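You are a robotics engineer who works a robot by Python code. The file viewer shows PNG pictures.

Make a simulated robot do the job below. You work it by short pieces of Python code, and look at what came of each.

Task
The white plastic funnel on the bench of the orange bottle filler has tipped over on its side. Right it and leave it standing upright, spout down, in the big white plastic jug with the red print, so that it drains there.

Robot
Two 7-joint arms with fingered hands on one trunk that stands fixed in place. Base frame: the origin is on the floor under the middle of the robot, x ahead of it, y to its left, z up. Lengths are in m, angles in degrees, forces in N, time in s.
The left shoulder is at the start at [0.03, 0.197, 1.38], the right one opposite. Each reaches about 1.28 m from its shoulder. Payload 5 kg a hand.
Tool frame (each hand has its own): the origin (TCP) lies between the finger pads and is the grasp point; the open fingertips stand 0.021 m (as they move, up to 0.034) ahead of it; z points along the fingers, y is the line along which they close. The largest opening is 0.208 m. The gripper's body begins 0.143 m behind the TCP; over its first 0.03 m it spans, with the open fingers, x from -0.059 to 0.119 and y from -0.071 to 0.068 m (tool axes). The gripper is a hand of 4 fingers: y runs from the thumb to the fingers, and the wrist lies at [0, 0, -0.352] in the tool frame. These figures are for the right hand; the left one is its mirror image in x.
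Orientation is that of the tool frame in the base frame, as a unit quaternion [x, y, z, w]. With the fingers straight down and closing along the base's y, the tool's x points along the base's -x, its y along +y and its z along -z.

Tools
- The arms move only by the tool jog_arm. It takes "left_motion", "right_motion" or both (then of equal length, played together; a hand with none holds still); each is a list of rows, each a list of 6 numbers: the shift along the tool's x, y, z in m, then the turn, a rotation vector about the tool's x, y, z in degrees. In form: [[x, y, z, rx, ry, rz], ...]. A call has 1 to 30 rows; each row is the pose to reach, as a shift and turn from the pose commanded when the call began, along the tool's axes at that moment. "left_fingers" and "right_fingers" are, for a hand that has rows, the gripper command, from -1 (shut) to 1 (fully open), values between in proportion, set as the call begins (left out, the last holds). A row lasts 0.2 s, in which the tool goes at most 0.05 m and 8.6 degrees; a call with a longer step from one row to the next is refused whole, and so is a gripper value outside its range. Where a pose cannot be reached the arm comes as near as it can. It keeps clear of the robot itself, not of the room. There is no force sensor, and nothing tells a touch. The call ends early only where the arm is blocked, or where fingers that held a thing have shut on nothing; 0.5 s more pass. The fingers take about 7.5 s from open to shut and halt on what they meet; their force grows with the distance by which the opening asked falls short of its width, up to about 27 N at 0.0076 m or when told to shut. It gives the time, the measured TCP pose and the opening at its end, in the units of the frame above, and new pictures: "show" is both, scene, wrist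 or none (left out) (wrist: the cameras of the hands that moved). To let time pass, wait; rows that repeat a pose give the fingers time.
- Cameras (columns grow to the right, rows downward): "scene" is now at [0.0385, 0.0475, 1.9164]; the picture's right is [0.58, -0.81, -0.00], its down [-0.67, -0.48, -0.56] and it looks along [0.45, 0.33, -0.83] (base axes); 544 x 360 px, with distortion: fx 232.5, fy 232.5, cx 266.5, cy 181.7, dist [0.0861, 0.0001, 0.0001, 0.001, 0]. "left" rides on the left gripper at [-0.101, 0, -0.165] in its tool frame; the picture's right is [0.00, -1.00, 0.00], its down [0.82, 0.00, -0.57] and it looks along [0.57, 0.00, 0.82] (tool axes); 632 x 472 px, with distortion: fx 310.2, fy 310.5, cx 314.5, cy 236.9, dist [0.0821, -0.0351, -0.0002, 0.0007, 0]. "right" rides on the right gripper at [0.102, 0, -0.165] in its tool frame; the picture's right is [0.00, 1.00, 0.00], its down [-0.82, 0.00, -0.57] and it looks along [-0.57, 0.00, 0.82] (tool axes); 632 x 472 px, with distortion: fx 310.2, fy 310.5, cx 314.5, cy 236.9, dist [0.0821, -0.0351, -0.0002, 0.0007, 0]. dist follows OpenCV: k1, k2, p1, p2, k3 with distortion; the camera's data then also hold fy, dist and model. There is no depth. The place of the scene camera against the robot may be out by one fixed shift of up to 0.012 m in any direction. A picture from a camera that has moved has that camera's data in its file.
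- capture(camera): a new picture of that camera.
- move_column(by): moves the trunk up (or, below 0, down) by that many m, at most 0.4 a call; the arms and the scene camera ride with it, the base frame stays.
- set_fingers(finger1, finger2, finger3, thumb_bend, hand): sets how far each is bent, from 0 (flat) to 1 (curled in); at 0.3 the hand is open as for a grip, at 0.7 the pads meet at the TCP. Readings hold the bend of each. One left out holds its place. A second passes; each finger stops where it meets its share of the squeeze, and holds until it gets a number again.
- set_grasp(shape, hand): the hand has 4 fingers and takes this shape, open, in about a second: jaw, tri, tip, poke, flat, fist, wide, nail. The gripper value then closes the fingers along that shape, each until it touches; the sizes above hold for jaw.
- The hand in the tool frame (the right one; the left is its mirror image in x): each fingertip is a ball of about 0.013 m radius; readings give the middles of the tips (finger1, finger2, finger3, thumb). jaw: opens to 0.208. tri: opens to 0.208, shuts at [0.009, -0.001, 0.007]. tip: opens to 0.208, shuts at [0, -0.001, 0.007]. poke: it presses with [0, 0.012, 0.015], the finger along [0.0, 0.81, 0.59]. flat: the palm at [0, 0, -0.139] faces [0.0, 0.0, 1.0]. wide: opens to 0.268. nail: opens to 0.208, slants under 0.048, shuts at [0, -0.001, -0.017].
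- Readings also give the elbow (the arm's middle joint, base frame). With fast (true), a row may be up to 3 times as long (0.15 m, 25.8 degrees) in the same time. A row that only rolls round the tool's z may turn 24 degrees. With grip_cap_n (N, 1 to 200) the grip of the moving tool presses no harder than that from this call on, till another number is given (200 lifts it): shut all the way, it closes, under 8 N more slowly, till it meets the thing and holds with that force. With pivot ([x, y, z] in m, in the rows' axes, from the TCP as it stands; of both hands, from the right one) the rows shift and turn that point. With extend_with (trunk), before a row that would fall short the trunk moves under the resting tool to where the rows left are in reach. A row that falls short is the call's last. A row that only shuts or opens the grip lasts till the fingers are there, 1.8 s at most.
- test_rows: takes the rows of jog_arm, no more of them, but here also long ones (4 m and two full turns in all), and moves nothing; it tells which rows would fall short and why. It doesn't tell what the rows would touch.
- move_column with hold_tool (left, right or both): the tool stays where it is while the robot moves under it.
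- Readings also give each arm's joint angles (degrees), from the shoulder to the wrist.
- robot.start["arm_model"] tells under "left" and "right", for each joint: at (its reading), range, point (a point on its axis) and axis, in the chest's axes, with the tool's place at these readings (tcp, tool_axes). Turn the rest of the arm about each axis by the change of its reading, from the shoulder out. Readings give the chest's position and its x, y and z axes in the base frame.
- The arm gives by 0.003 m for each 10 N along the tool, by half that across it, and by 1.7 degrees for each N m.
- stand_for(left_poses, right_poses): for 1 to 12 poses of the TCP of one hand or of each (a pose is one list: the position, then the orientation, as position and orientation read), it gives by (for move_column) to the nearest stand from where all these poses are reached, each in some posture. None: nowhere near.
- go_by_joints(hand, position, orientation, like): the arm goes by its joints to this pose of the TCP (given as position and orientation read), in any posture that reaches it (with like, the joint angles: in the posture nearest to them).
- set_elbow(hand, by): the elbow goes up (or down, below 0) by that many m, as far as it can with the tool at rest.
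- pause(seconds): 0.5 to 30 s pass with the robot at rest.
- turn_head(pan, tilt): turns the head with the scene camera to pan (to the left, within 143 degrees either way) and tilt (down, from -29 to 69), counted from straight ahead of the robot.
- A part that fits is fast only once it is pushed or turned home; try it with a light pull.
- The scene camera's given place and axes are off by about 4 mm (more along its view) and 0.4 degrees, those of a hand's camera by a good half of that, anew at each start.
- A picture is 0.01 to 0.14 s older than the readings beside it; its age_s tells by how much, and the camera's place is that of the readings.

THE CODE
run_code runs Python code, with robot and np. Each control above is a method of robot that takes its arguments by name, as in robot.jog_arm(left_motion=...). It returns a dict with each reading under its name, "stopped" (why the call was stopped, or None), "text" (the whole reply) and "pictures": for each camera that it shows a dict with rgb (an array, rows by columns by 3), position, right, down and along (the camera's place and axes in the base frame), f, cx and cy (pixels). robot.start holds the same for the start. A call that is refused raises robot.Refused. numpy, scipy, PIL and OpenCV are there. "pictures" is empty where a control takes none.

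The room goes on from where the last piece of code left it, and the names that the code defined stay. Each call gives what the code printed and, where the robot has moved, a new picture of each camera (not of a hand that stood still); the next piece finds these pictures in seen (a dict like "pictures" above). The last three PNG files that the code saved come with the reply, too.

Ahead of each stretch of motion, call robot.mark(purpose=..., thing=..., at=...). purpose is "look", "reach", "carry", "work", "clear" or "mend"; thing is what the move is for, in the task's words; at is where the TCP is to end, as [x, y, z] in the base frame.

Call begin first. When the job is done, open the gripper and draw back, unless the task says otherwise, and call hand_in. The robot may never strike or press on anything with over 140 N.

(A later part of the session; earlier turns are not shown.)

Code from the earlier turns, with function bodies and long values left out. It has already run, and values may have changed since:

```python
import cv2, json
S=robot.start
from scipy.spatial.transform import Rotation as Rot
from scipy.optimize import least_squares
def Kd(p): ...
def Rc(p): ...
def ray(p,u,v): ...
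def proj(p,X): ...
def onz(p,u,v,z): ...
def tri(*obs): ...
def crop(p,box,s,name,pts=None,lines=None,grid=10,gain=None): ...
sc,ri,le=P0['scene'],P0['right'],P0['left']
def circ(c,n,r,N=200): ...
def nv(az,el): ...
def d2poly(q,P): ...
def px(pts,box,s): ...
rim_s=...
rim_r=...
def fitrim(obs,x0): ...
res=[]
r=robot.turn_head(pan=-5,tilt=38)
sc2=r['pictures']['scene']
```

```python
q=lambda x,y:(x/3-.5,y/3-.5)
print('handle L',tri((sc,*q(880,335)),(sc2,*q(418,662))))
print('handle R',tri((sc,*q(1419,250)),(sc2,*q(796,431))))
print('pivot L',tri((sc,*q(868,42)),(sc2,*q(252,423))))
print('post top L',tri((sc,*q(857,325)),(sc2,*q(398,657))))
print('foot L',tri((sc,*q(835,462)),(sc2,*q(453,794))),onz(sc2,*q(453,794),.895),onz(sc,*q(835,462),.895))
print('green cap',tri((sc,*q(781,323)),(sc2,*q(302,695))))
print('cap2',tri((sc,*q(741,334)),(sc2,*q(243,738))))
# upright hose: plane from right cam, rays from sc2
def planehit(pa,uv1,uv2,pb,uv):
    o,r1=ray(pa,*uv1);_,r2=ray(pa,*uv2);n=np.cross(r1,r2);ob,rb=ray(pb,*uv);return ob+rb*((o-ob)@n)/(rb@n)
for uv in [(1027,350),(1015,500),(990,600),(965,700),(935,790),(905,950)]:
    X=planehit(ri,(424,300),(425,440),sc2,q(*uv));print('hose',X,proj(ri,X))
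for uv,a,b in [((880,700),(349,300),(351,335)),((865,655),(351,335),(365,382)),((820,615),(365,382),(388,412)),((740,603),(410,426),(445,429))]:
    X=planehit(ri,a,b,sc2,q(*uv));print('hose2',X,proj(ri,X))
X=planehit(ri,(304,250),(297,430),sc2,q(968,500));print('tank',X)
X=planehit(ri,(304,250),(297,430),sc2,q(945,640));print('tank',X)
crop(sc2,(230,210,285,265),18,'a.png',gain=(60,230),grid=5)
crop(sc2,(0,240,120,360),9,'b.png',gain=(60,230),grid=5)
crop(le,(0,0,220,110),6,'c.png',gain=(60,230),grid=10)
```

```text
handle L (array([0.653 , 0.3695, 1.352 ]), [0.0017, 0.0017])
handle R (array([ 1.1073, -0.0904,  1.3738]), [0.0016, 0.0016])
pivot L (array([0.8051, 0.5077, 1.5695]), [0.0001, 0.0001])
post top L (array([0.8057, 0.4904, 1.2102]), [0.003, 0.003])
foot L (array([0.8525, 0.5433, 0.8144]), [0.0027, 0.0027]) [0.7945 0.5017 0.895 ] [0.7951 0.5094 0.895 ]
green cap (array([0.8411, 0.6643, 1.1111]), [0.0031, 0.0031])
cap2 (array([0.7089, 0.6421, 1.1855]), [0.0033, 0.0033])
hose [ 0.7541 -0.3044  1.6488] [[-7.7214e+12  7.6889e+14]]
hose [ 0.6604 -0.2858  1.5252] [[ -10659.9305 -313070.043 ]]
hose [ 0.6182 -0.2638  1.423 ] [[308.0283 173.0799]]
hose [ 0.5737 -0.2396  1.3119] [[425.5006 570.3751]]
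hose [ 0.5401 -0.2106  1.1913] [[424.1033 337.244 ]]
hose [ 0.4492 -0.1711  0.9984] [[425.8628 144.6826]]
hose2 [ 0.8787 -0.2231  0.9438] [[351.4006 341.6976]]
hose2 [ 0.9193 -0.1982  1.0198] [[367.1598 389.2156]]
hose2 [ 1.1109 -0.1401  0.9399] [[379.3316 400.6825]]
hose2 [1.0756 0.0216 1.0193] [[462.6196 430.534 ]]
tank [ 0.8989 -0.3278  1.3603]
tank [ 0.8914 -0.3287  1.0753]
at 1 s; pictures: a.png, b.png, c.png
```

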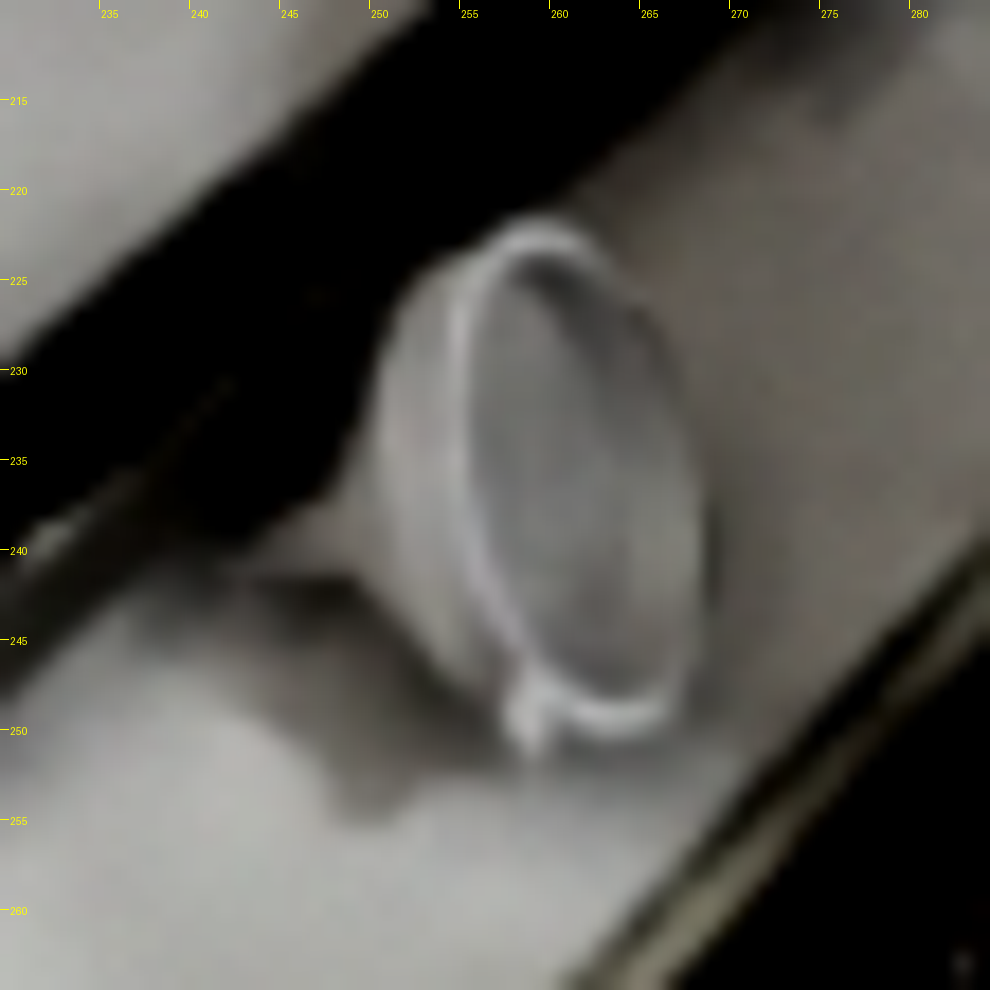

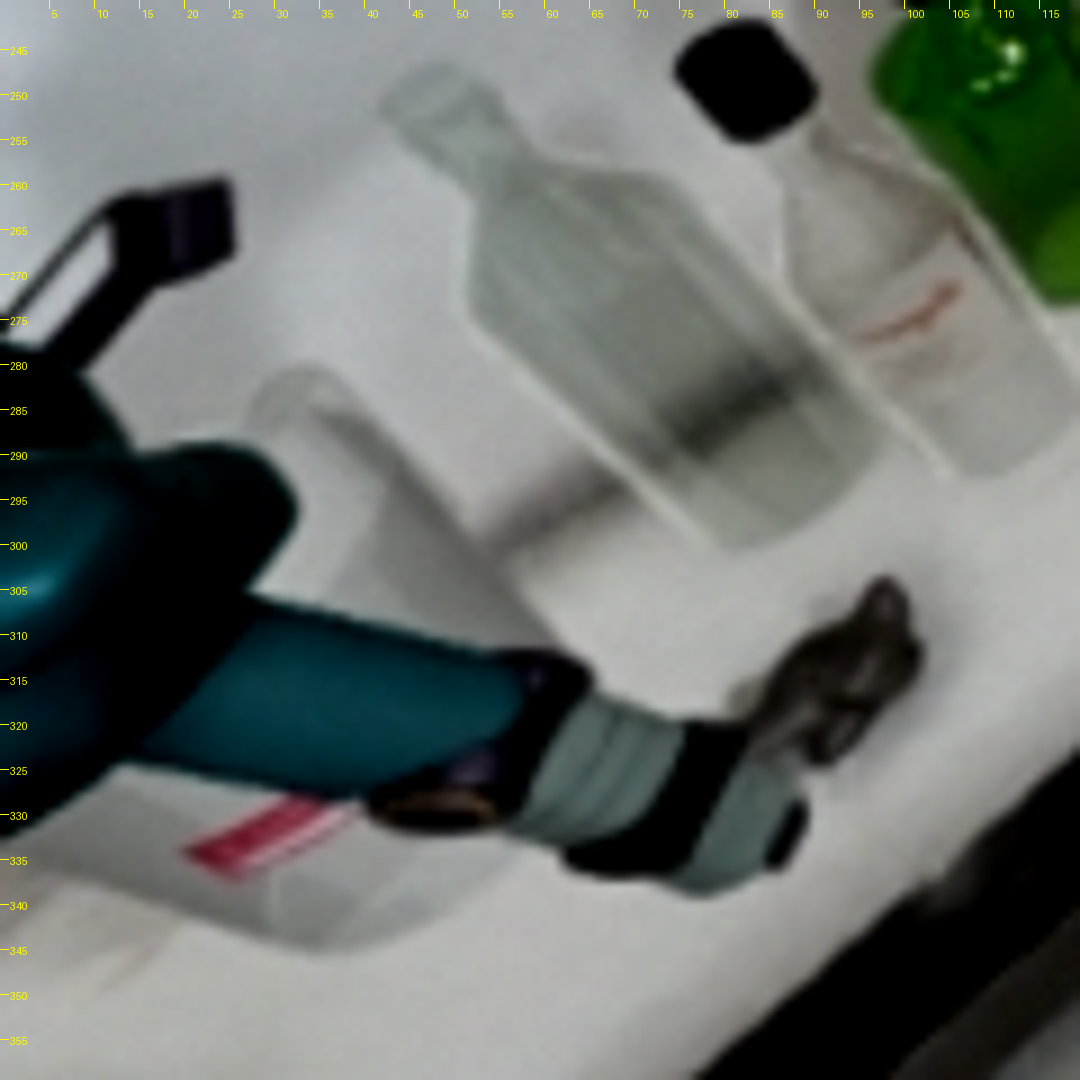

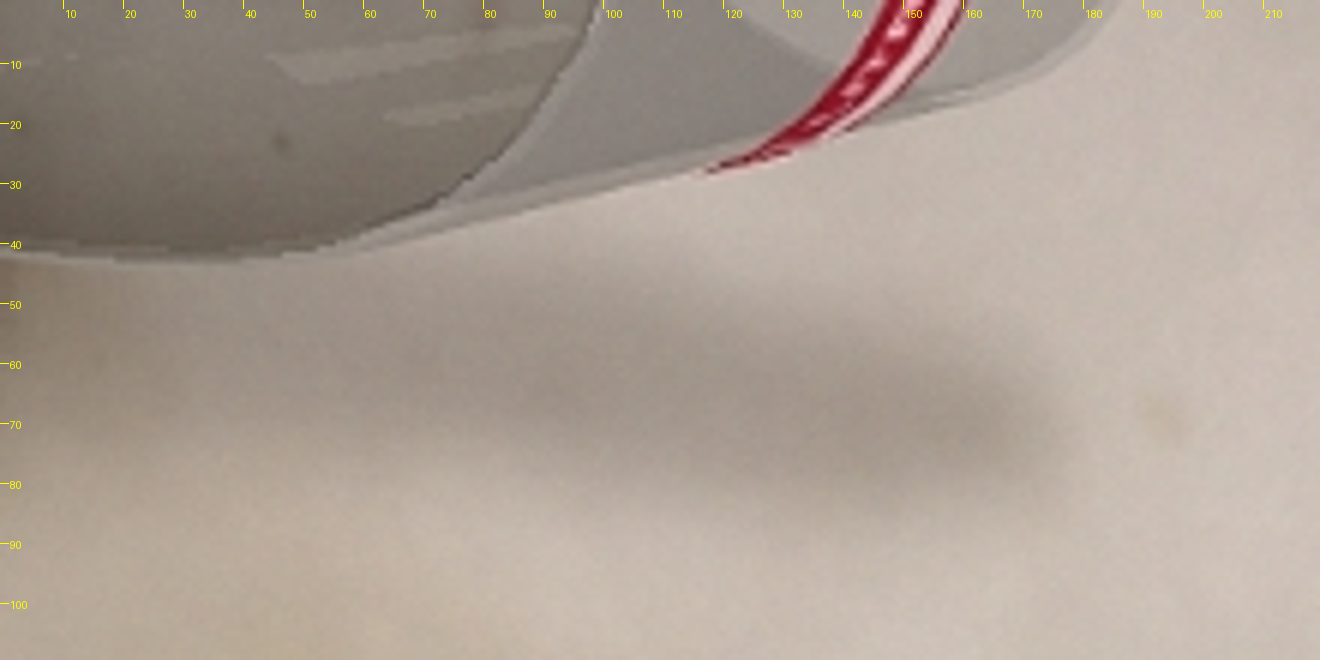

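```python
from scipy.spatial import ConvexHull
ZB=.897
def hull(P):
    h=ConvexHull(P);v=list(h.vertices);return P[v+v[:1]]
rim_l=px([(600,10),(560,80),(505,150),(440,205),(350,240),(220,260),(100,258),(5,253)],(0,0),6)
sil_l=px([(400,242),(550,205),(700,172),(900,125),(1000,97),(1060,68),(1115,15)],(0,0),6)
sil_s=px([(372,575),(410,660),(445,725),(490,748),(540,738),(560,520),(555,470)],(150,70),8)
sil_s2=px([(60,868),(200,918),(320,953),(420,925),(510,865),(550,625),(480,530),(420,460)],(0,240),9)
def jug(x): return circ([x[0],x[1],ZB],[0,0,1],x[2]),circ([x[0],x[1],ZB+x[4]],[0,0,1],x[3])
def projs(p,X):
    # undistorted pinhole for robustness
    c=(X-np.array(p['position']))@Rc(p).T; return c[:,:2]/c[:,2:]*p['f']
def und(p,q):
    K,d=Kd(p);return cv2.undistortPointsIter(np.array(q,float).reshape(-1,1,2),K,d,None,None,(3,100,1e-9))[:,0]*p['f']
def f(x):
    B,T=jug(x);A=np.vstack([B,T])
    return np.concatenate([d2poly(und(le,rim_l),projs(le,T))*.5,d2poly(und(le,sil_l),hull(projs(le,A)))*.5,d2poly(und(sc,sil_s),hull(projs(sc,A))),d2poly(und(sc2,sil_s2),hull(projs(sc2,A)))])
for H in (.15,.2,.25):
    r=least_squares(f,[.555,.81,.06,.075,H],x_scale=.01);print(r.x,np.sqrt((r.fun**2).mean()))
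J=r.x
crop(sc2,(0,240,120,360),9,'b.png',gain=(60,230),grid=5,lines=jug(J))
crop(sc,(170,100,260,180),12,'a.png',gain=(60,230),grid=5,lines=jug(J))
```

```text
[0.5558 0.7843 0.0522 0.0685 0.215 ] 0.9585237497468762
[0.5558 0.7843 0.0522 0.0685 0.215 ] 0.958523749745417
[0.5558 0.7843 0.0522 0.0685 0.215 ] 0.9585237497453265
at 1 s; pictures: b.png, a.png
```

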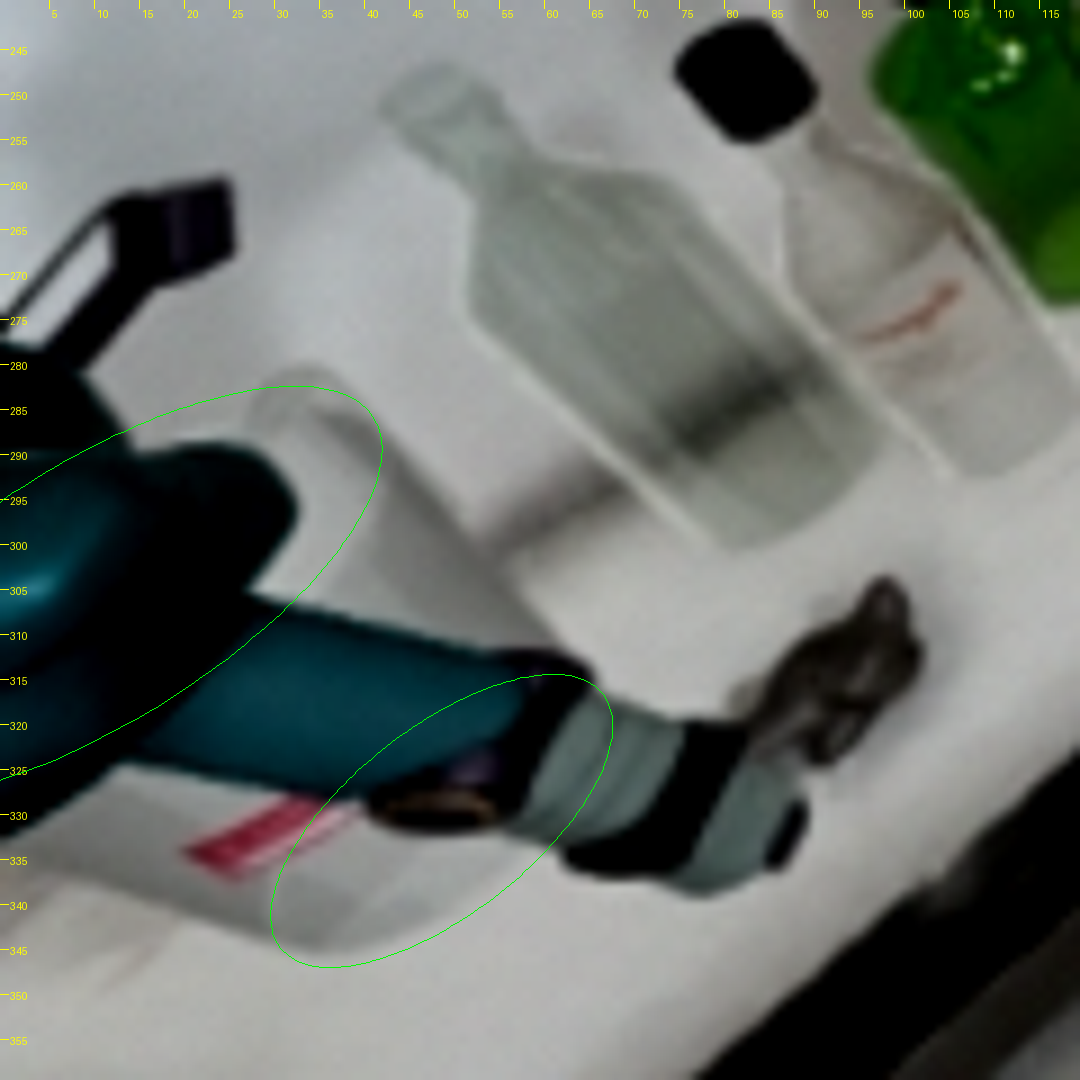

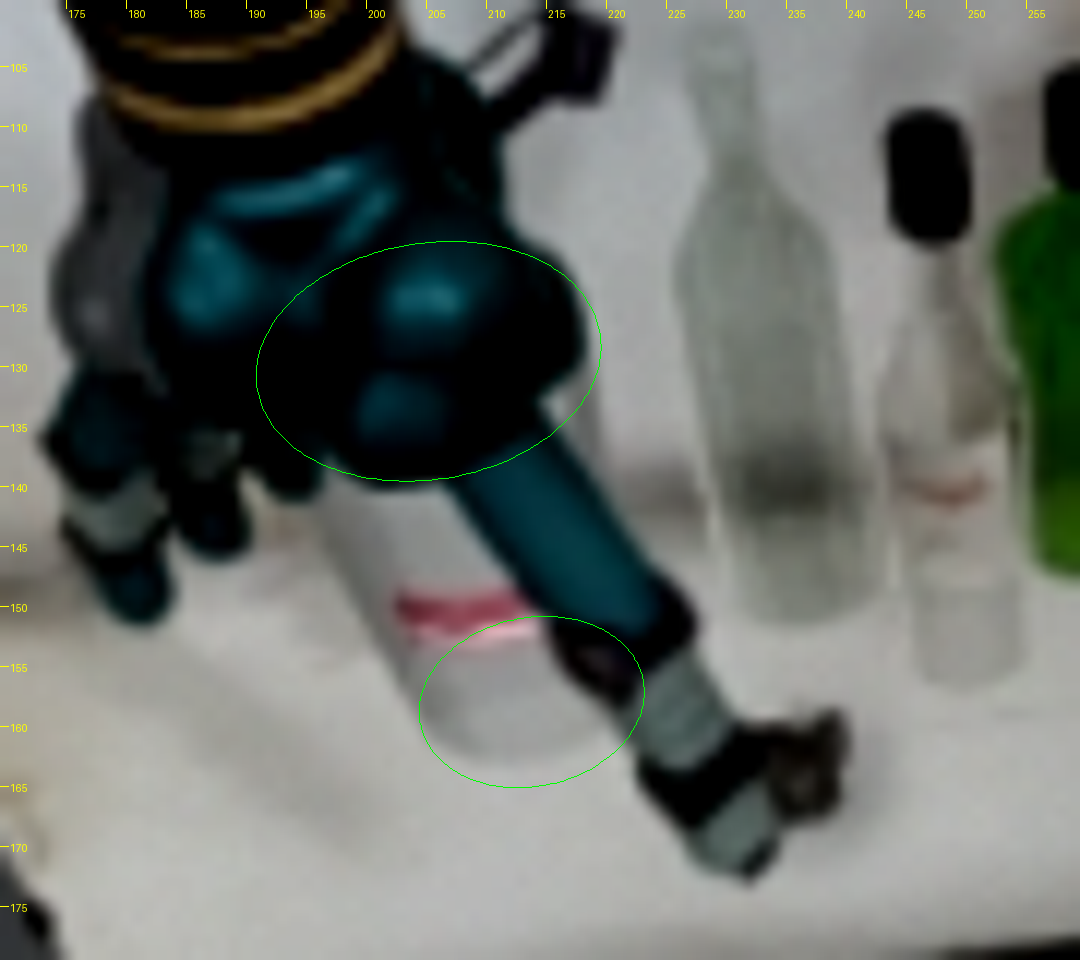

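```python
rim_s2=px([(540,240),(490,255),(462,310),(460,420),(470,520),(500,610),(560,700),(610,720),(660,708),(700,600),(695,480),(590,255)],(230,210),18)
F,e_=fitrim([(sc,rim_s),(ri,rim_r),(sc2,rim_s2)],[.8545,-.049,.9557,-106,27,.07]);print(F,e_)
c=F[:3];n=nv(F[3],F[4]);e=np.cross([0,0,1],n);e/=np.linalg.norm(e);u=np.cross(n,e);print(n,e,u)
def onplane(p,uv,c,n):
    o,r=ray(p,*uv);return o+r*((c-o)@n)/(r@n)
for uv in px([(615,235),(682,158),(782,252),(715,335)],(400,290),11):
    X=onplane(ri,uv,c,n)-c;print('tab',X@e,X@u)
inner=px([(690,895),(600,890),(500,850),(400,770),(320,650),(255,480),(250,300),(780,840)],(400,290),11)
r=least_squares(lambda x:d2poly(inner,proj(ri,circ(c-n*x[0],n,x[1]))),[.025,.065]);print('collar',r.x,r.fun)
def fun_lines(c,n,prof=((0,.071),(.03,.065),(.085,.013),(.14,.006))):
    return [circ(c-n*a,n,b) for a,b in prof]
crop(sc,(345,160,405,215),18,'a.png',gain=(30,230),grid=5,lines=fun_lines(c,n))
crop(sc2,(230,210,285,265),18,'b.png',gain=(30,230),grid=5,lines=fun_lines(c,n))
# low hose
h_r=px([(352,0),(320,120),(300,250),(300,380),(330,520),(385,670),(450,785),(540,865),(650,895),(780,893)],(290,250),5)
h_s=px([(410,1020),(450,955),(600,870),(750,800),(860,730),(935,650),(970,540),(965,420),(920,330),(830,245),(700,170),(560,110),(470,40)],(320,130),9)
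from scipy.interpolate import interp1d
hs=interp1d(np.arange(len(h_s)),h_s,axis=0,kind='cubic')(np.linspace(0,len(h_s)-1,300))
H2=[]
for uv in h_r:
    R_=[tri((ri,*uv),(sc,*w)) for w in hs];i=np.argmin([a[1][0] for a in R_]);print(i,R_[i]);H2.append(R_[i][0])
```

```text
[   0.8539   -0.0497    0.9566 -105.4641   27.4196    0.0699] 0.9081732204879926
[-0.2367 -0.8555  0.4605] [ 0.9638 -0.2666  0.    ] [0.1228 0.4438 0.8877]
tab -0.07291388602715713 -0.011817925490973285
tab -0.09333797078616618 -0.010942510172106587
tab -0.09377461200587266 0.009509930172378363
tab -0.07305572518466373 0.009629834209827309
collar [0.0172 0.061 ] [0.3061 0.1084 0.055  0.1008 0.9147 0.6061 1.5477 0.6067]
46 (array([ 0.8514, -0.1735,  0.6659]), [0.0006, 0.0006])
63 (array([ 0.8687, -0.1982,  0.7448]), [0.0, 0.0])
83 (array([ 0.8759, -0.2159,  0.8285]), [0.0003, 0.0003])
105 (array([ 0.8837, -0.2225,  0.899 ]), [0.0004, 0.0004])
127 (array([ 0.8887, -0.2164,  0.9645]), [0.0003, 0.0003])
150 (array([ 0.9153, -0.1985,  1.0109]), [0.0, 0.0])
169 (array([ 0.9435, -0.1754,  1.0392]), [0.0, 0.0])
168 (array([ 0.8836, -0.1623,  1.0948]), [0.0, 0.0])
149 (array([ 0.7772, -0.1611,  1.1511]), [0.0002, 0.0002])
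131 (array([ 0.7016, -0.1559,  1.1843]), [0.0, 0.0])
at 1 s; pictures: a.png, b.png
```

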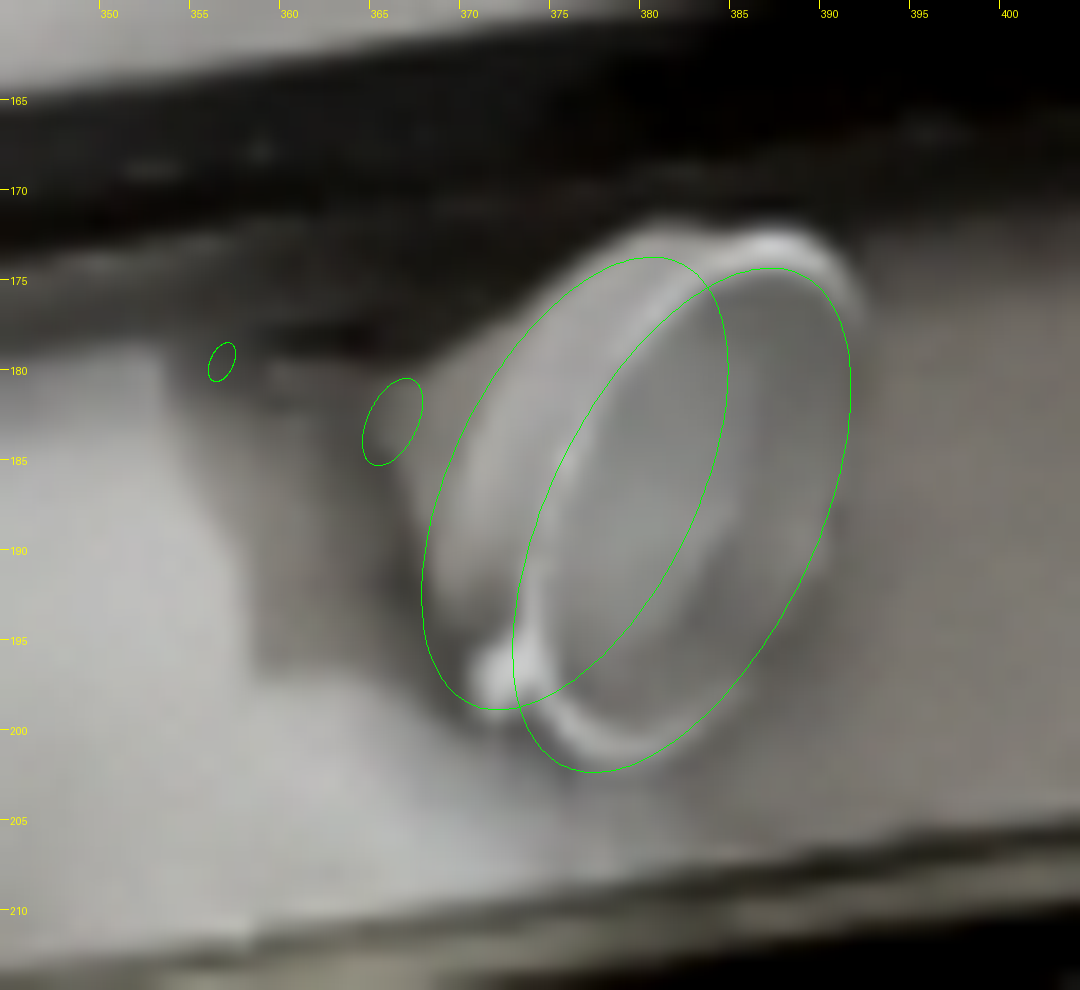

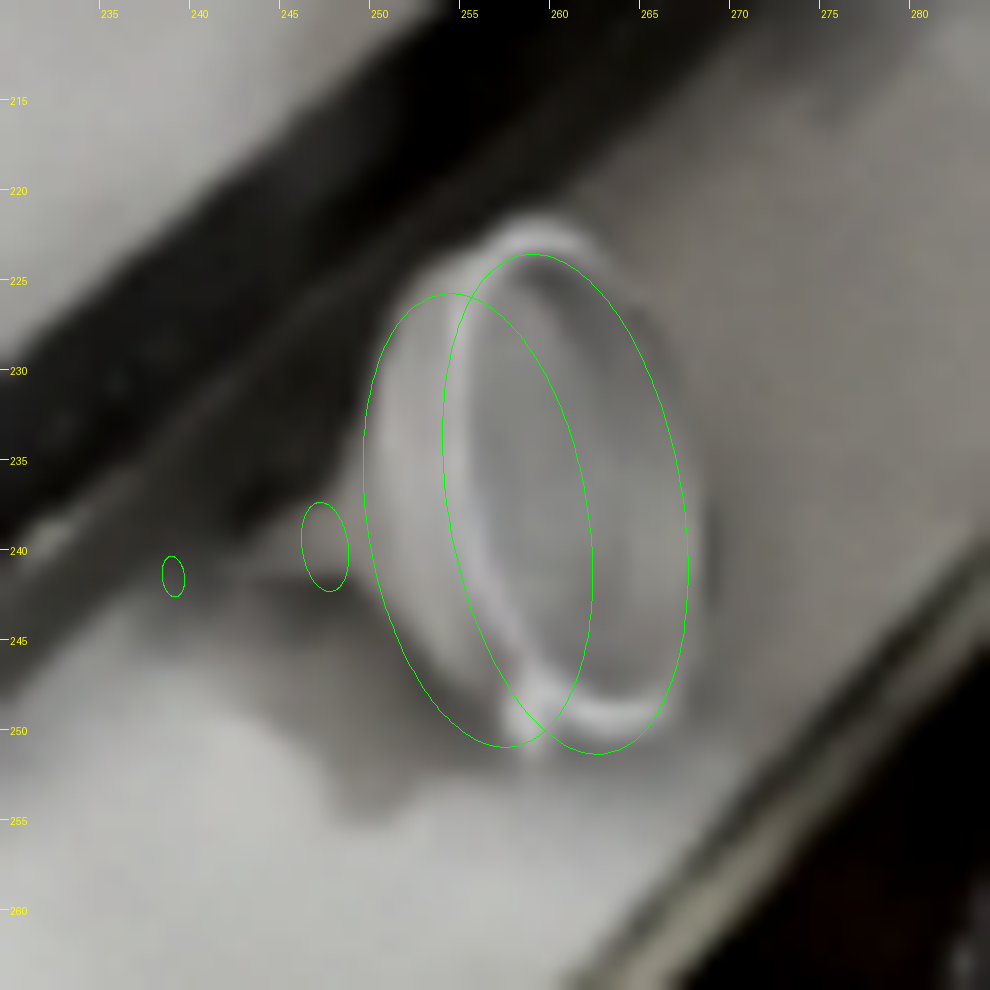

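```python
from scipy.spatial.transform import Slerp, RotationSpline
from scipy.interpolate import CubicSpline
for uv in h_r[6:]:
    R_=[tri((ri,*uv),(sc,*w)) for w in hs[185:]];i=np.argmin([a[1][0] for a in R_]);print(i+185,R_[i])
last=dict(S)
def cur(): return np.array(last['left_position'],float),Rot.from_quat(last['left_orientation'])
def rows_of(poses,base=None):
    p0,R0=base or cur()
    return [list(map(float,np.r_[R0.inv().apply(p-p0),(R0.inv()*R).as_rotvec(degrees=True)])) for p,R in poses]
def path(way,vmax=.04,wmax=7.,base=None,ramp=2.0):
    W=[base or cur()]+[(np.array(p,float),R) for p,R in way]
    t=[0]
    for (p,R),(p2,R2) in zip(W,W[1:]): t.append(t[-1]+max(np.linalg.norm(p2-p)/vmax,np.degrees((R.inv()*R2).magnitude())/wmax,1e-3))
    cs=CubicSpline(t,[w[0] for w in W],bc_type='natural');RR=Rot.concatenate([w[1] for w in W])
    Q=RR.as_quat()
    for i in range(1,len(Q)):
        if Q[i]@Q[i-1]<0:Q[i]*=-1
    qs=CubicSpline(t,Q,bc_type='natural');rs=lambda x:Rot.from_quat(qs(x))
    tt=np.linspace(0,t[-1],600);Pp=cs(tt);Rr=rs(tt)
    ds=np.maximum(np.linalg.norm(np.diff(Pp,axis=0),axis=1)/vmax,np.degrees((Rr[:-1].inv()*Rr[1:]).magnitude())/wmax)
    s=np.r_[0,np.cumsum(ds)]
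    N=1
    while True:
        k=np.arange(N)+1;v=np.minimum(1,np.minimum(k,N+1-k)/(ramp+1))
        if v.sum()>=s[-1]:break
        N+=1
    ts=np.interp(np.cumsum(v)/v.sum()*s[-1],s,tt)
    return [(cs(x),rs(x)) for x in ts]
def show(r):
    for k in ('stopped','t','left_position','left_orientation','left_finger_gap','left_shape','left_bend','left_fingertips','left_joint angles','left_elbow','chest position'): print(k,r.get(k))
def go(poses,**kw):
    global last
    r=robot.jog_arm(left_motion=rows_of(poses),**kw);last=r;show(r)
    p,R=cur();print('err',p-poses[-1][0],np.degrees((R.inv()*poses[-1][1]).magnitude()));return r
def frame(y,z):
    z=np.array(z,float);z/=np.linalg.norm(z);y=np.array(y,float);y=y-z*(y@z);y/=np.linalg.norm(y)
    return Rot.from_matrix(np.c_[np.cross(y,z),y,z])
def graspR(n,delta,phi):
    e=np.cross([0,0,1],n);e/=np.linalg.norm(e);u=np.cross(n,e);d,f=np.radians([delta,phi])
    uf=u*np.cos(f)+e*np.sin(f);y=e*np.cos(f)-u*np.sin(f);w=n*np.cos(d)+uf*np.sin(d)
    return frame(y,-w),uf
for de,ph in ((45,5),(45,10),(40,8)):
    Rg,uf=graspR(n,de,ph)
    pg=c-n*.016+uf*.012-Rg.apply([-.018,0,.018])
    W1=(np.array([.43,.41,1.21]),frame(nv(0,0),[0,0,-1]))
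    W2=(np.array([.62,.12,1.17]),Slerp([0,1],Rot.concatenate([W1[1],Rg]))(.6))
    pre=(pg-Rg.apply([0,0,.13]),Rg)
    print(de,ph,pg,'wrist',pg-Rg.apply([0,0,.352]))
    print(robot.test_rows(left_motion=rows_of([W1,W2,pre,(pg,Rg)]))['text'])
```

```text
202 (array([ 1.0874, -0.1468,  0.9657]), [0.0, 0.0])
203 (array([ 1.0125, -0.1309,  1.0348]), [0.0, 0.0])
227 (array([ 1.0492, -0.0782,  1.0287]), [0.0002, 0.0002])
250 (array([ 1.0795, -0.012 ,  1.0133]), [0.0001, 0.0001])
45 5 [ 0.8654 -0.0203  0.9824] wrist [ 0.8579 -0.129   1.3171]
every row is in reach
left fingertips at the last pose, as now bent (base frame): [[0.964, -0.087, 0.956], [0.975, -0.054, 0.967], [0.987, -0.02, 0.978], [0.75, 0.018, 0.987]]
45 10 [ 0.8685 -0.0214  0.982 ] wrist [ 0.8814 -0.1371  1.3142]
left hand would fall short: row 3 (row 3: the arm is stretched; short by 0.012 m and 0.0 degrees; another posture of the arm reaches the last pose; with extend_with the robot looks for a place from which the rows are in reach)
left fingertips at the last pose, as now bent (base frame): [[0.962, -0.091, 0.947], [0.976, -0.059, 0.958], [0.989, -0.026, 0.968], [0.756, 0.021, 0.996]]
40 8 [ 0.8667 -0.0229  0.9831] wrist [ 0.8608 -0.1625  1.3062]
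every row is in reach
left fingertips at the last pose, as now bent (base frame): [[0.962, -0.09, 0.948], [0.975, -0.058, 0.962], [0.988, -0.026, 0.976], [0.753, 0.018, 0.993]]
at 1 s; pictures: scene
```

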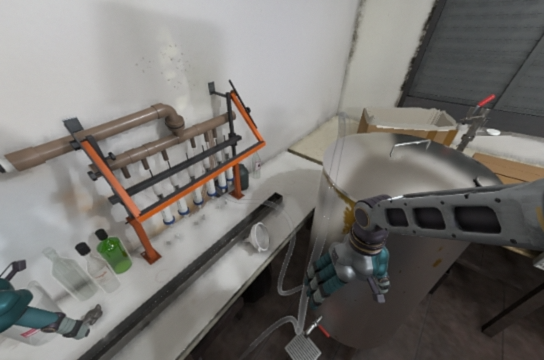

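```python
robot.mark(purpose="reach",thing="white plastic funnel",at=[0.866,-0.022,0.983])
W1=(np.array([.435,.41,1.21]),frame(nv(0,0),[0,0,-1]))
ps=path([W1]);print(len(ps))
r=go(ps,show='wrist');le1=r['pictures']['left']
r=robot.turn_head(pan=28,tilt=45);sc3=r['pictures']['scene']
crop(sc3,(0,0,544,360),3,'a.png',grid=20,lines=jug(J))
crop(le1,(130,250,400,472),5,'b.png',grid=10)
```

```text
15
stopped None
t 5.5
left_position [0.434, 0.4106, 1.2112]
left_orientation [0.707, 0.707, 0.001, 0.002]
left_finger_gap 0.2078
left_shape jaw
left_bend [0.3, 0.3, 0.3, 0.3]
left_fingertips [[-0.0373, 0.1177, 0.0075], [-0.0002, 0.1179, 0.0079], [0.037, 0.1173, 0.0072], [0.0001, -0.1197, 0.0054]]
left_joint angles [24.6, -0.1, 5.8, 127.0, -25.4, 48.9, -2.6]
left_elbow [0.0695, 0.3721, 1.8234]
chest position [0.0027, -0.0003, 1.3784]
err [-0.001   0.0006  0.0012] 0.2562727885580807
at 7 s; pictures: scene, left, a.png, b.png
```

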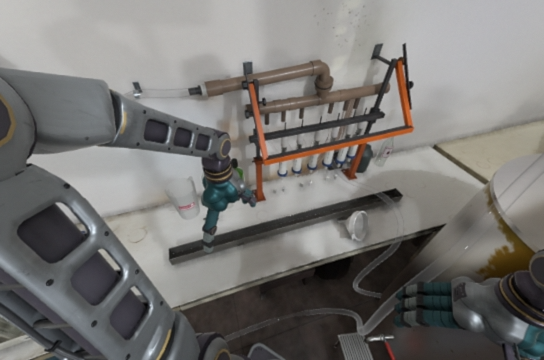

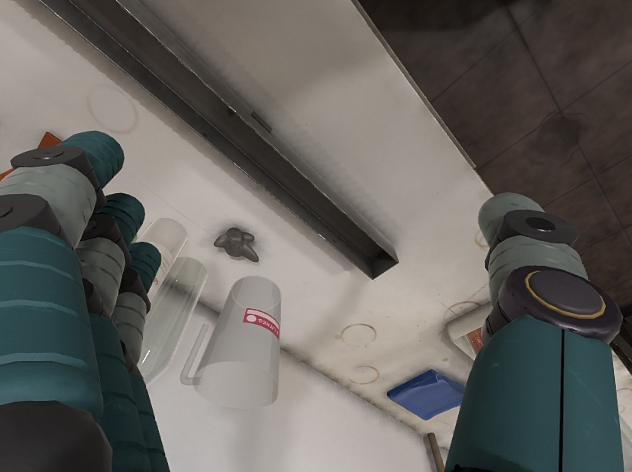

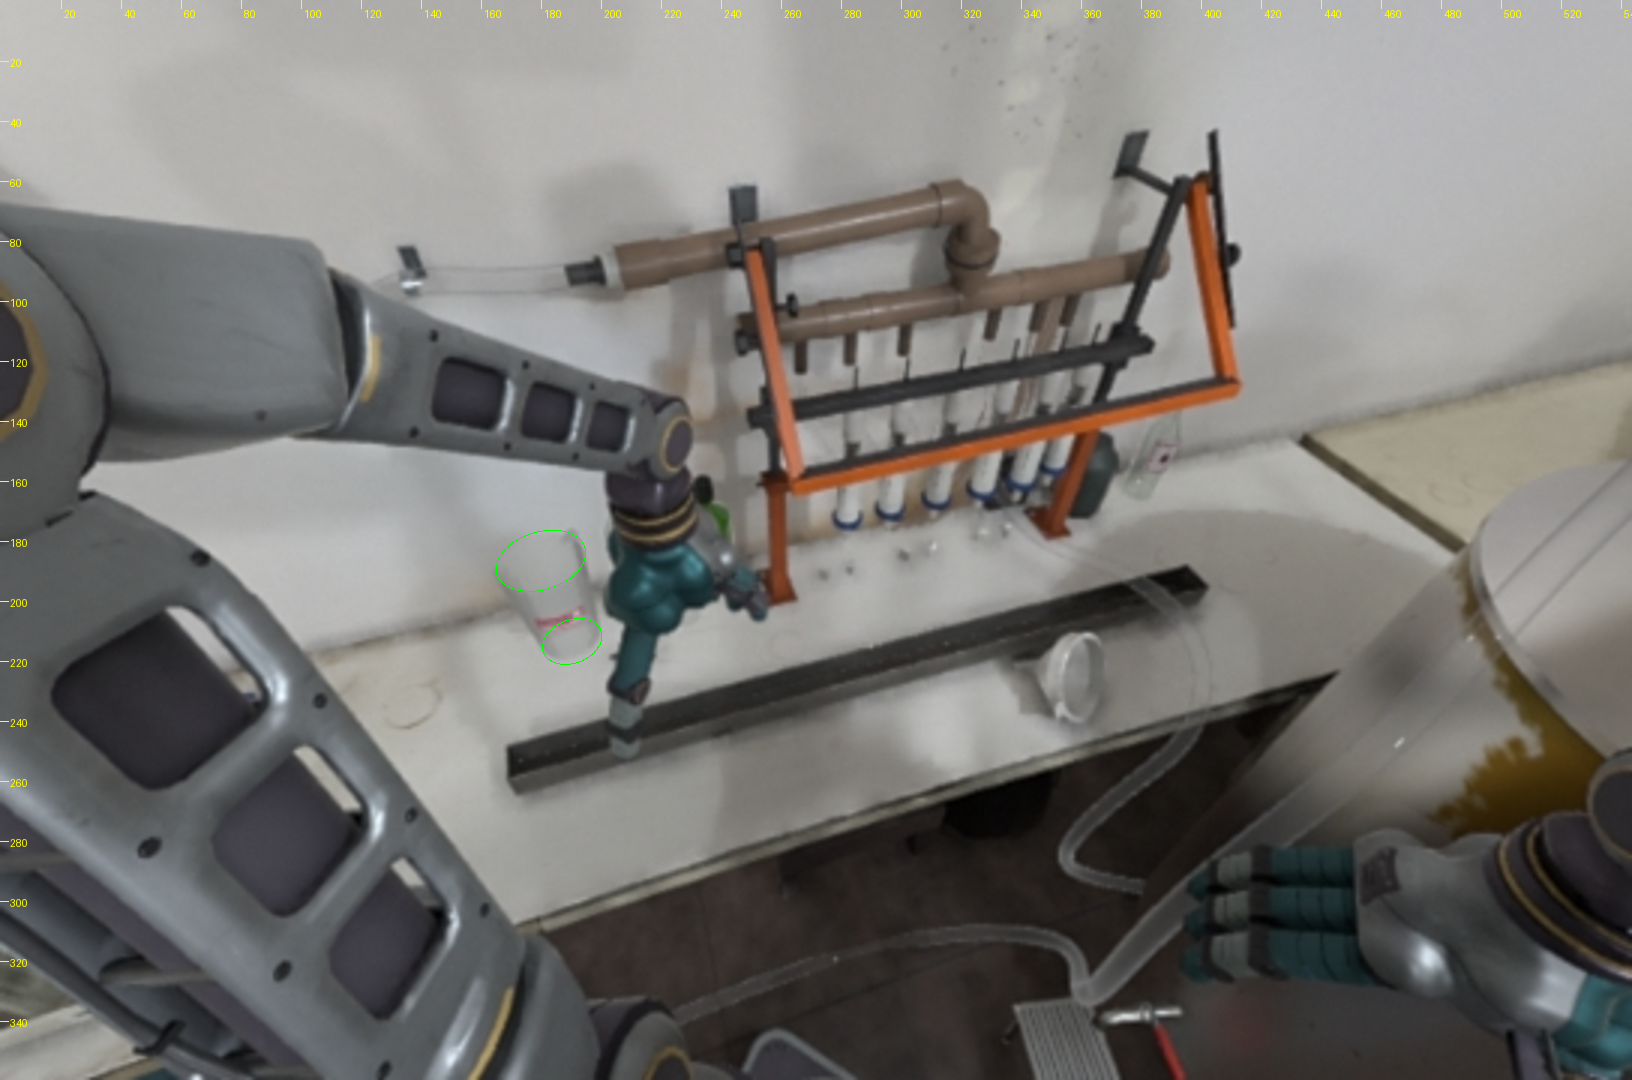

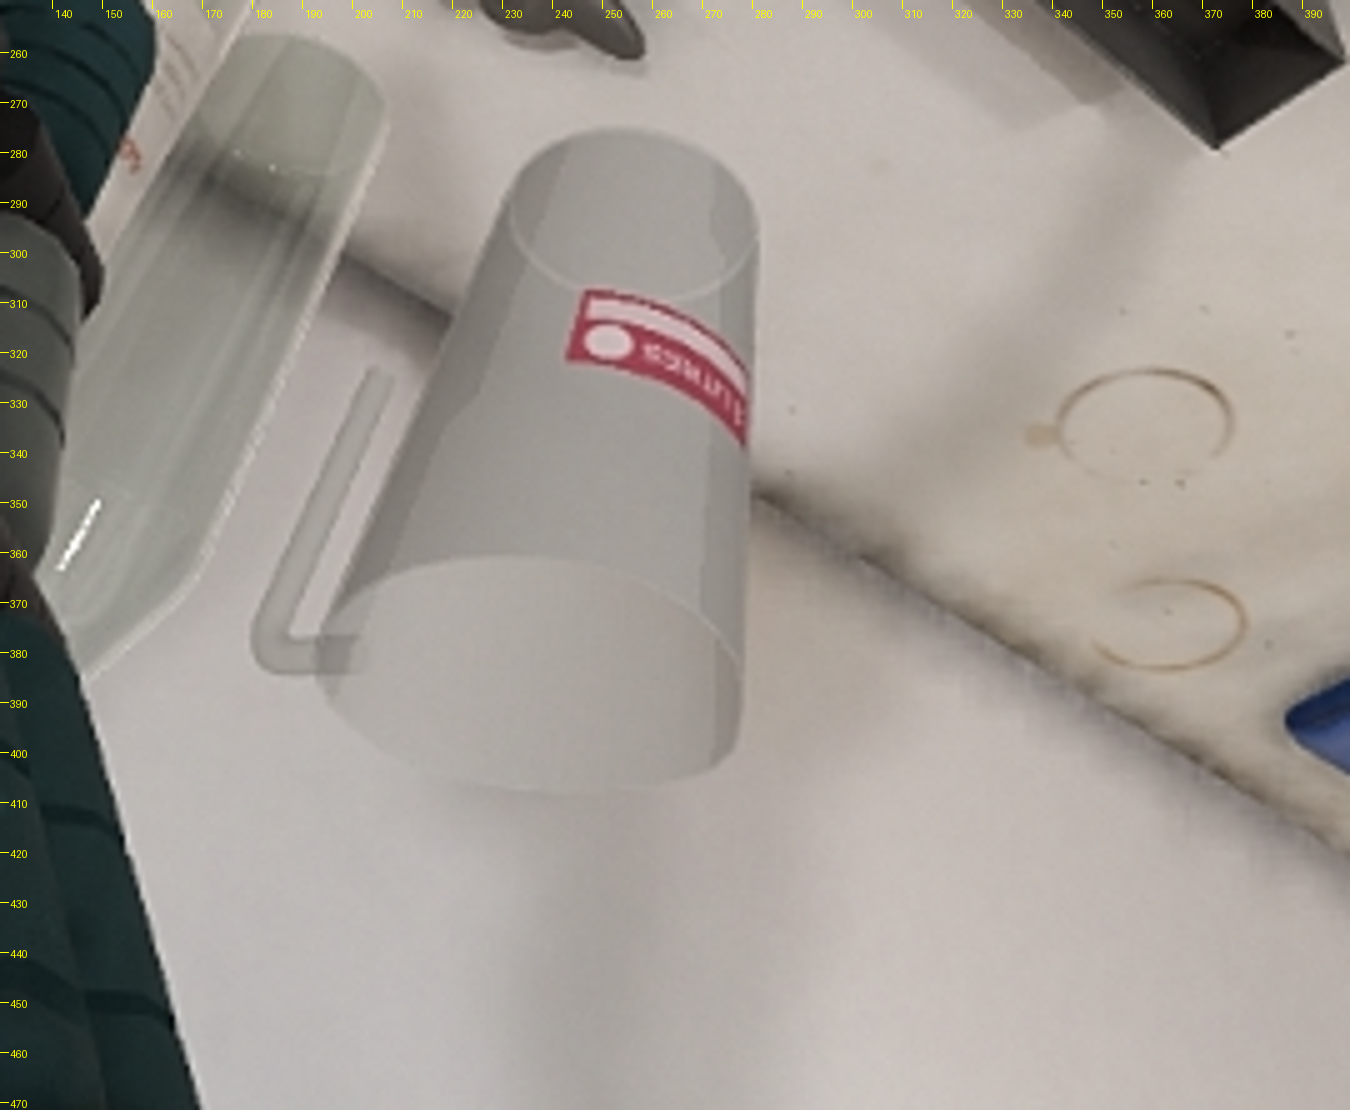

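```python
bx=(130,250)
rim_l1=px([(345,600),(390,572),(450,558),(520,555),(600,568),(660,595),(710,635),(335,705),(380,745),(440,773),(520,790),(600,794),(318,650)],bx,5)
base_l1=px([(512,190),(535,155),(575,133),(625,127),(680,140),(730,172),(755,215),(750,255),(720,290),(670,304),(560,279),(522,243)],bx,5)
sil_l1=px([(480,255),(440,350),(400,445),(355,550),(757,300),(750,460),(746,600)],bx,5)
def jug(x): return circ([x[0],x[1],x[5]],[0,0,1],x[2]),circ([x[0],x[1],x[4]],[0,0,1],x[3])
def f(x):
    B,T=jug(x);A=np.vstack([B,T])
    return np.concatenate([d2poly(und(le,rim_l),projs(le,T)),d2poly(und(le,sil_l),hull(projs(le,A))),d2poly(und(le1,rim_l1),projs(le1,T)),d2poly(und(le1,base_l1),projs(le1,B)),d2poly(und(le1,sil_l1),hull(projs(le1,A)))])
r=least_squares(f,[.556,.784,.052,.066,1.11,.897],x_scale=.01);print(r.x,np.sqrt((r.fun**2).mean()));J=r.x
print('tray',tri((le,248,181),(le1,372.7,279.5)),tri((le,281,208),(le1,399,262)))
crop(le1,(160,260,300,420),7,'b.png',grid=10,gain=(110,210),lines=jug(J))
crop(le1,(160,260,300,420),7,'c.png',grid=10,gain=(130,200))
crop(sc3,(150,165,215,230),16,'a.png',grid=5,gain=(110,200),lines=jug(J))
```

```text
[0.5546 0.7925 0.0544 0.0679 1.0978 0.8941] 1.0233068427939156
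tray (array([0.3237, 0.7009, 0.9469]), [0.0006, 0.0006]) (array([0.2823, 0.6581, 0.9476]), [0.0008, 0.0008])
at 7 s; pictures: b.png, c.png, a.png
```

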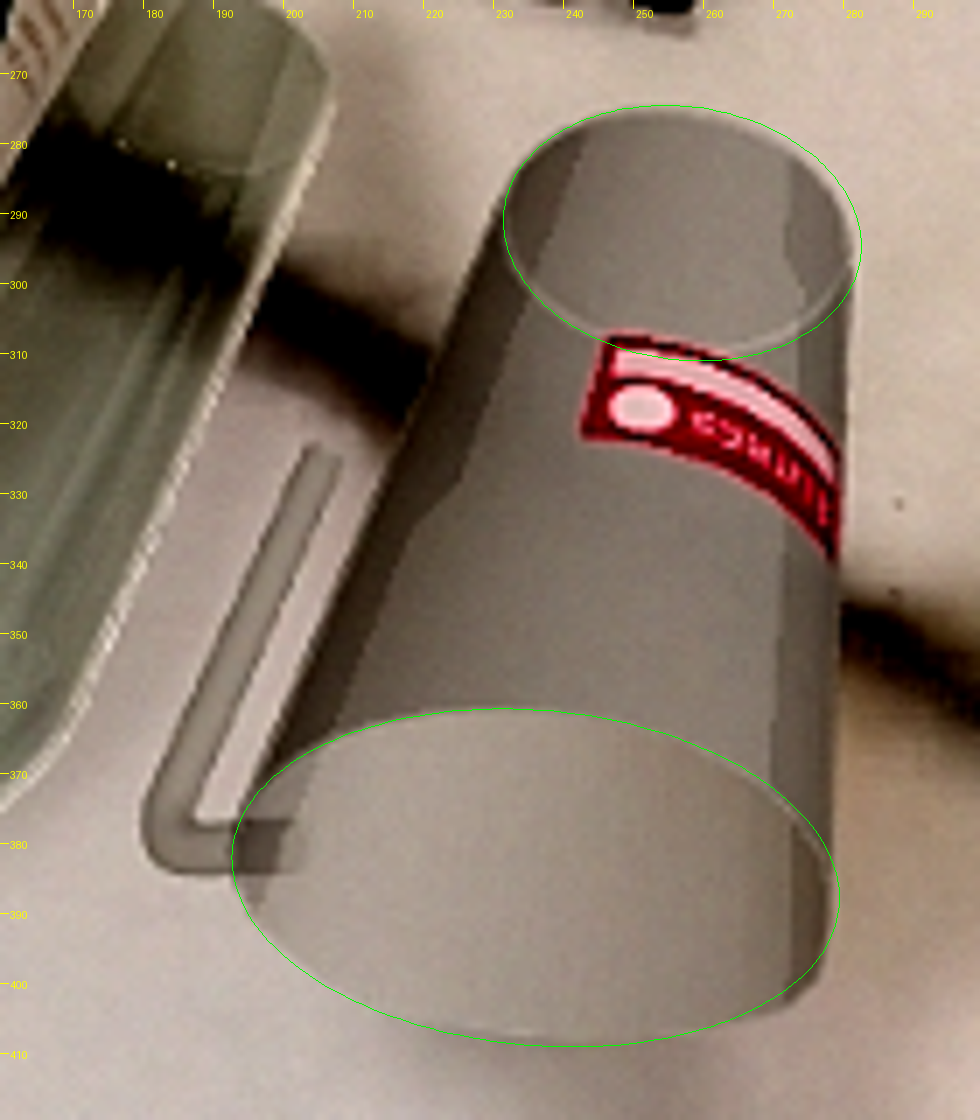

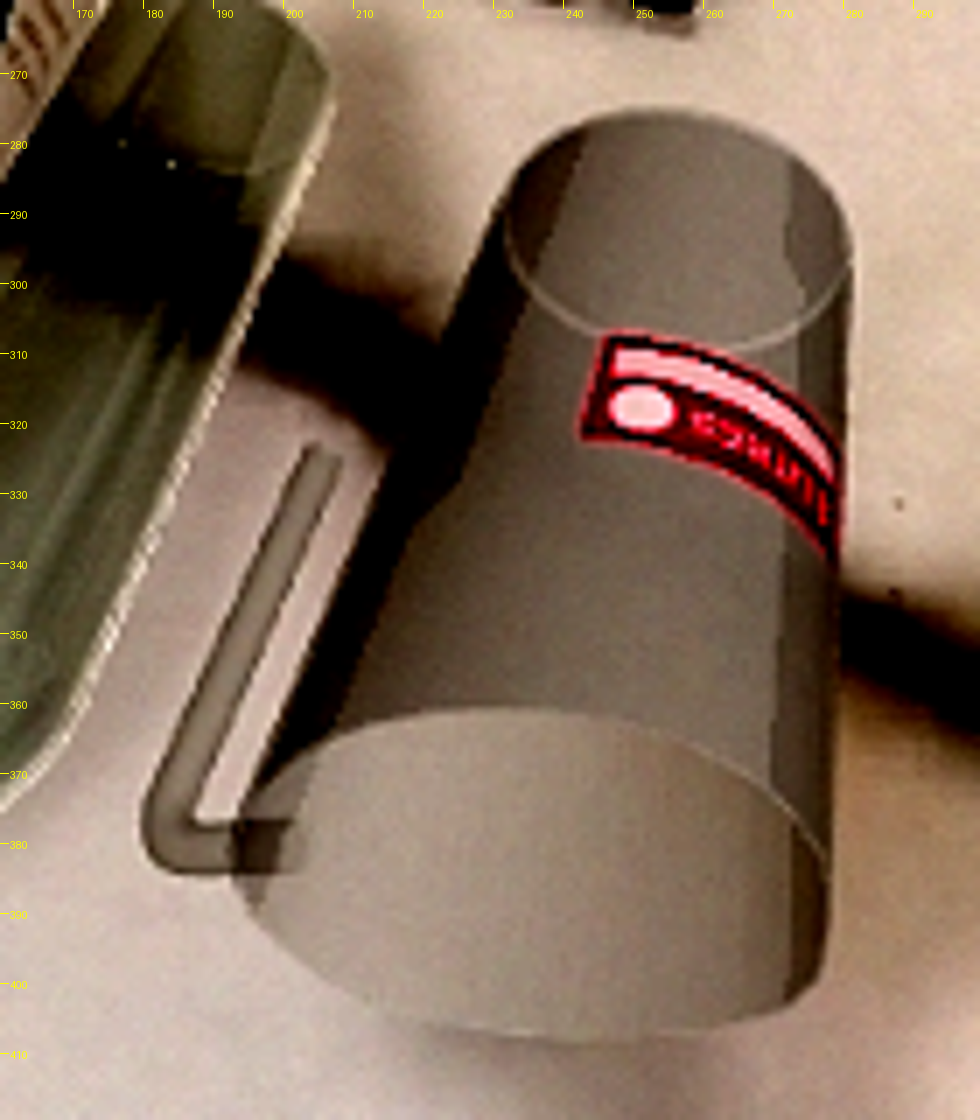

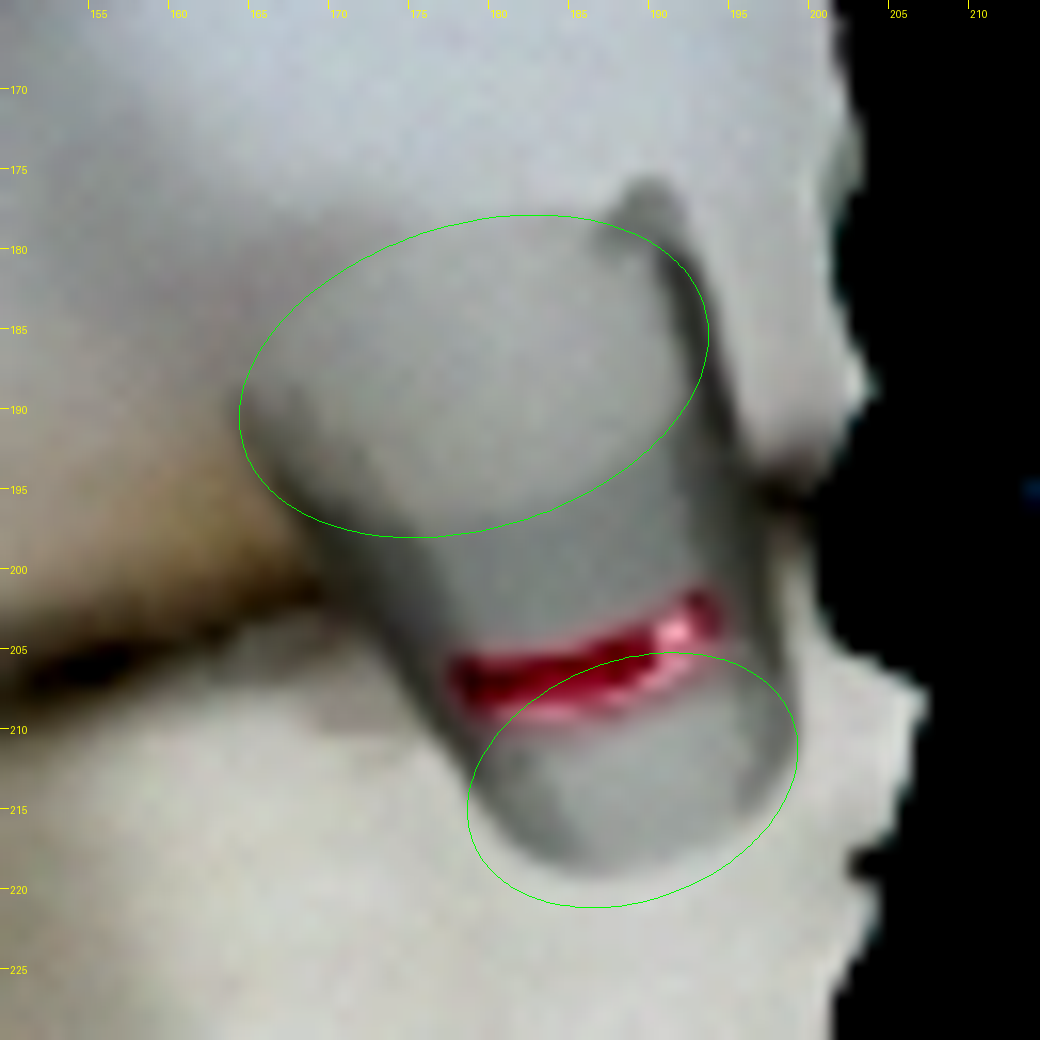

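```python
last=robot.set_grasp(shape='tri',hand='left');show(last)
```

```text
stopped None
t 7.8
left_position [0.4336, 0.4103, 1.2114]
left_orientation [0.707, 0.707, 0.001, 0.002]
left_finger_gap 0.2079
left_shape tri
left_bend [0.3, 0.3, 0.0, 0.3]
left_fingertips [[-0.0373, 0.1177, 0.0075], [-0.0002, 0.1179, 0.0079], [0.0368, 0.1628, -0.0187], [0.0001, -0.1197, 0.0054]]
left_joint angles [24.6, -0.2, 5.8, 127.1, -25.4, 49.0, -2.6]
left_elbow [0.0675, 0.3768, 1.8259]
chest position [0.0028, -0.0003, 1.3784]
at 8 s; pictures: scene
```

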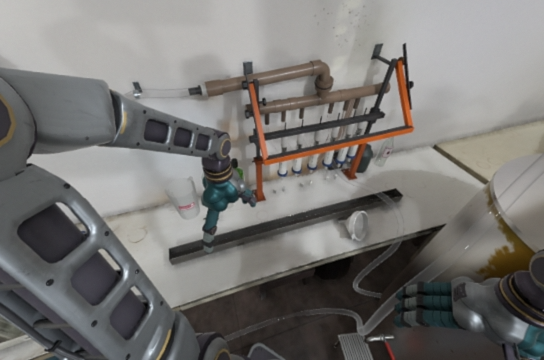

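```python
Rg,uf=graspR(n,40,6)
pg=c-n*.023+uf*.017-Rg.apply([0,0,.014]);print(pg)
R0=cur()[1];sl=Slerp([0,1],Rot.concatenate([R0,Rg]))
pre=pg+np.array([-.012,0,.135])
ps=path([((.505,.24,1.19),sl(.33)),((.68,.065,1.15),sl(.72)),(pre,Rg)],vmax=.04);print(len(ps))
t=robot.test_rows(left_motion=rows_of(ps))['text'];print(t)
if t.startswith('every row'):
    r=go(ps,left_fingers=.72,show='both');le2=r['pictures']['left'];sc4=r['pictures']['scene']
    crop(le2,(0,0,632,472),2,'a.png',grid=50,lines=fun_lines(c,n))
```

```text
[ 0.8626 -0.0285  0.9739]
18
every row is in reach
left fingertips at the last pose, as now bent (base frame): [[0.949, -0.094, 1.073], [0.961, -0.062, 1.087], [1.015, -0.055, 1.122], [0.737, 0.011, 1.112]]
stopped None
t 12.5
left_position [0.8512, -0.0284, 1.1063]
left_orientation [0.798, 0.568, 0.131, -0.152]
left_finger_gap 0.1794
left_shape tri
left_bend [0.35, 0.35, 0.0, 0.36]
left_fingertips [[-0.0367, 0.1032, 0.0096], [-0.0001, 0.1027, 0.0088], [0.0375, 0.165, -0.0194], [0.0008, -0.1052, 0.006]]
left_joint angles [-19.2, 73.6, 13.3, 45.2, -52.3, 86.2, 21.1]
left_elbow [0.4723, 0.0745, 1.5263]
chest position [0.005, -0.0014, 1.3785]
err [ 0.0006  0.0001 -0.0026] 0.21887640172555897
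at 13 s; pictures: scene, left, a.png
```

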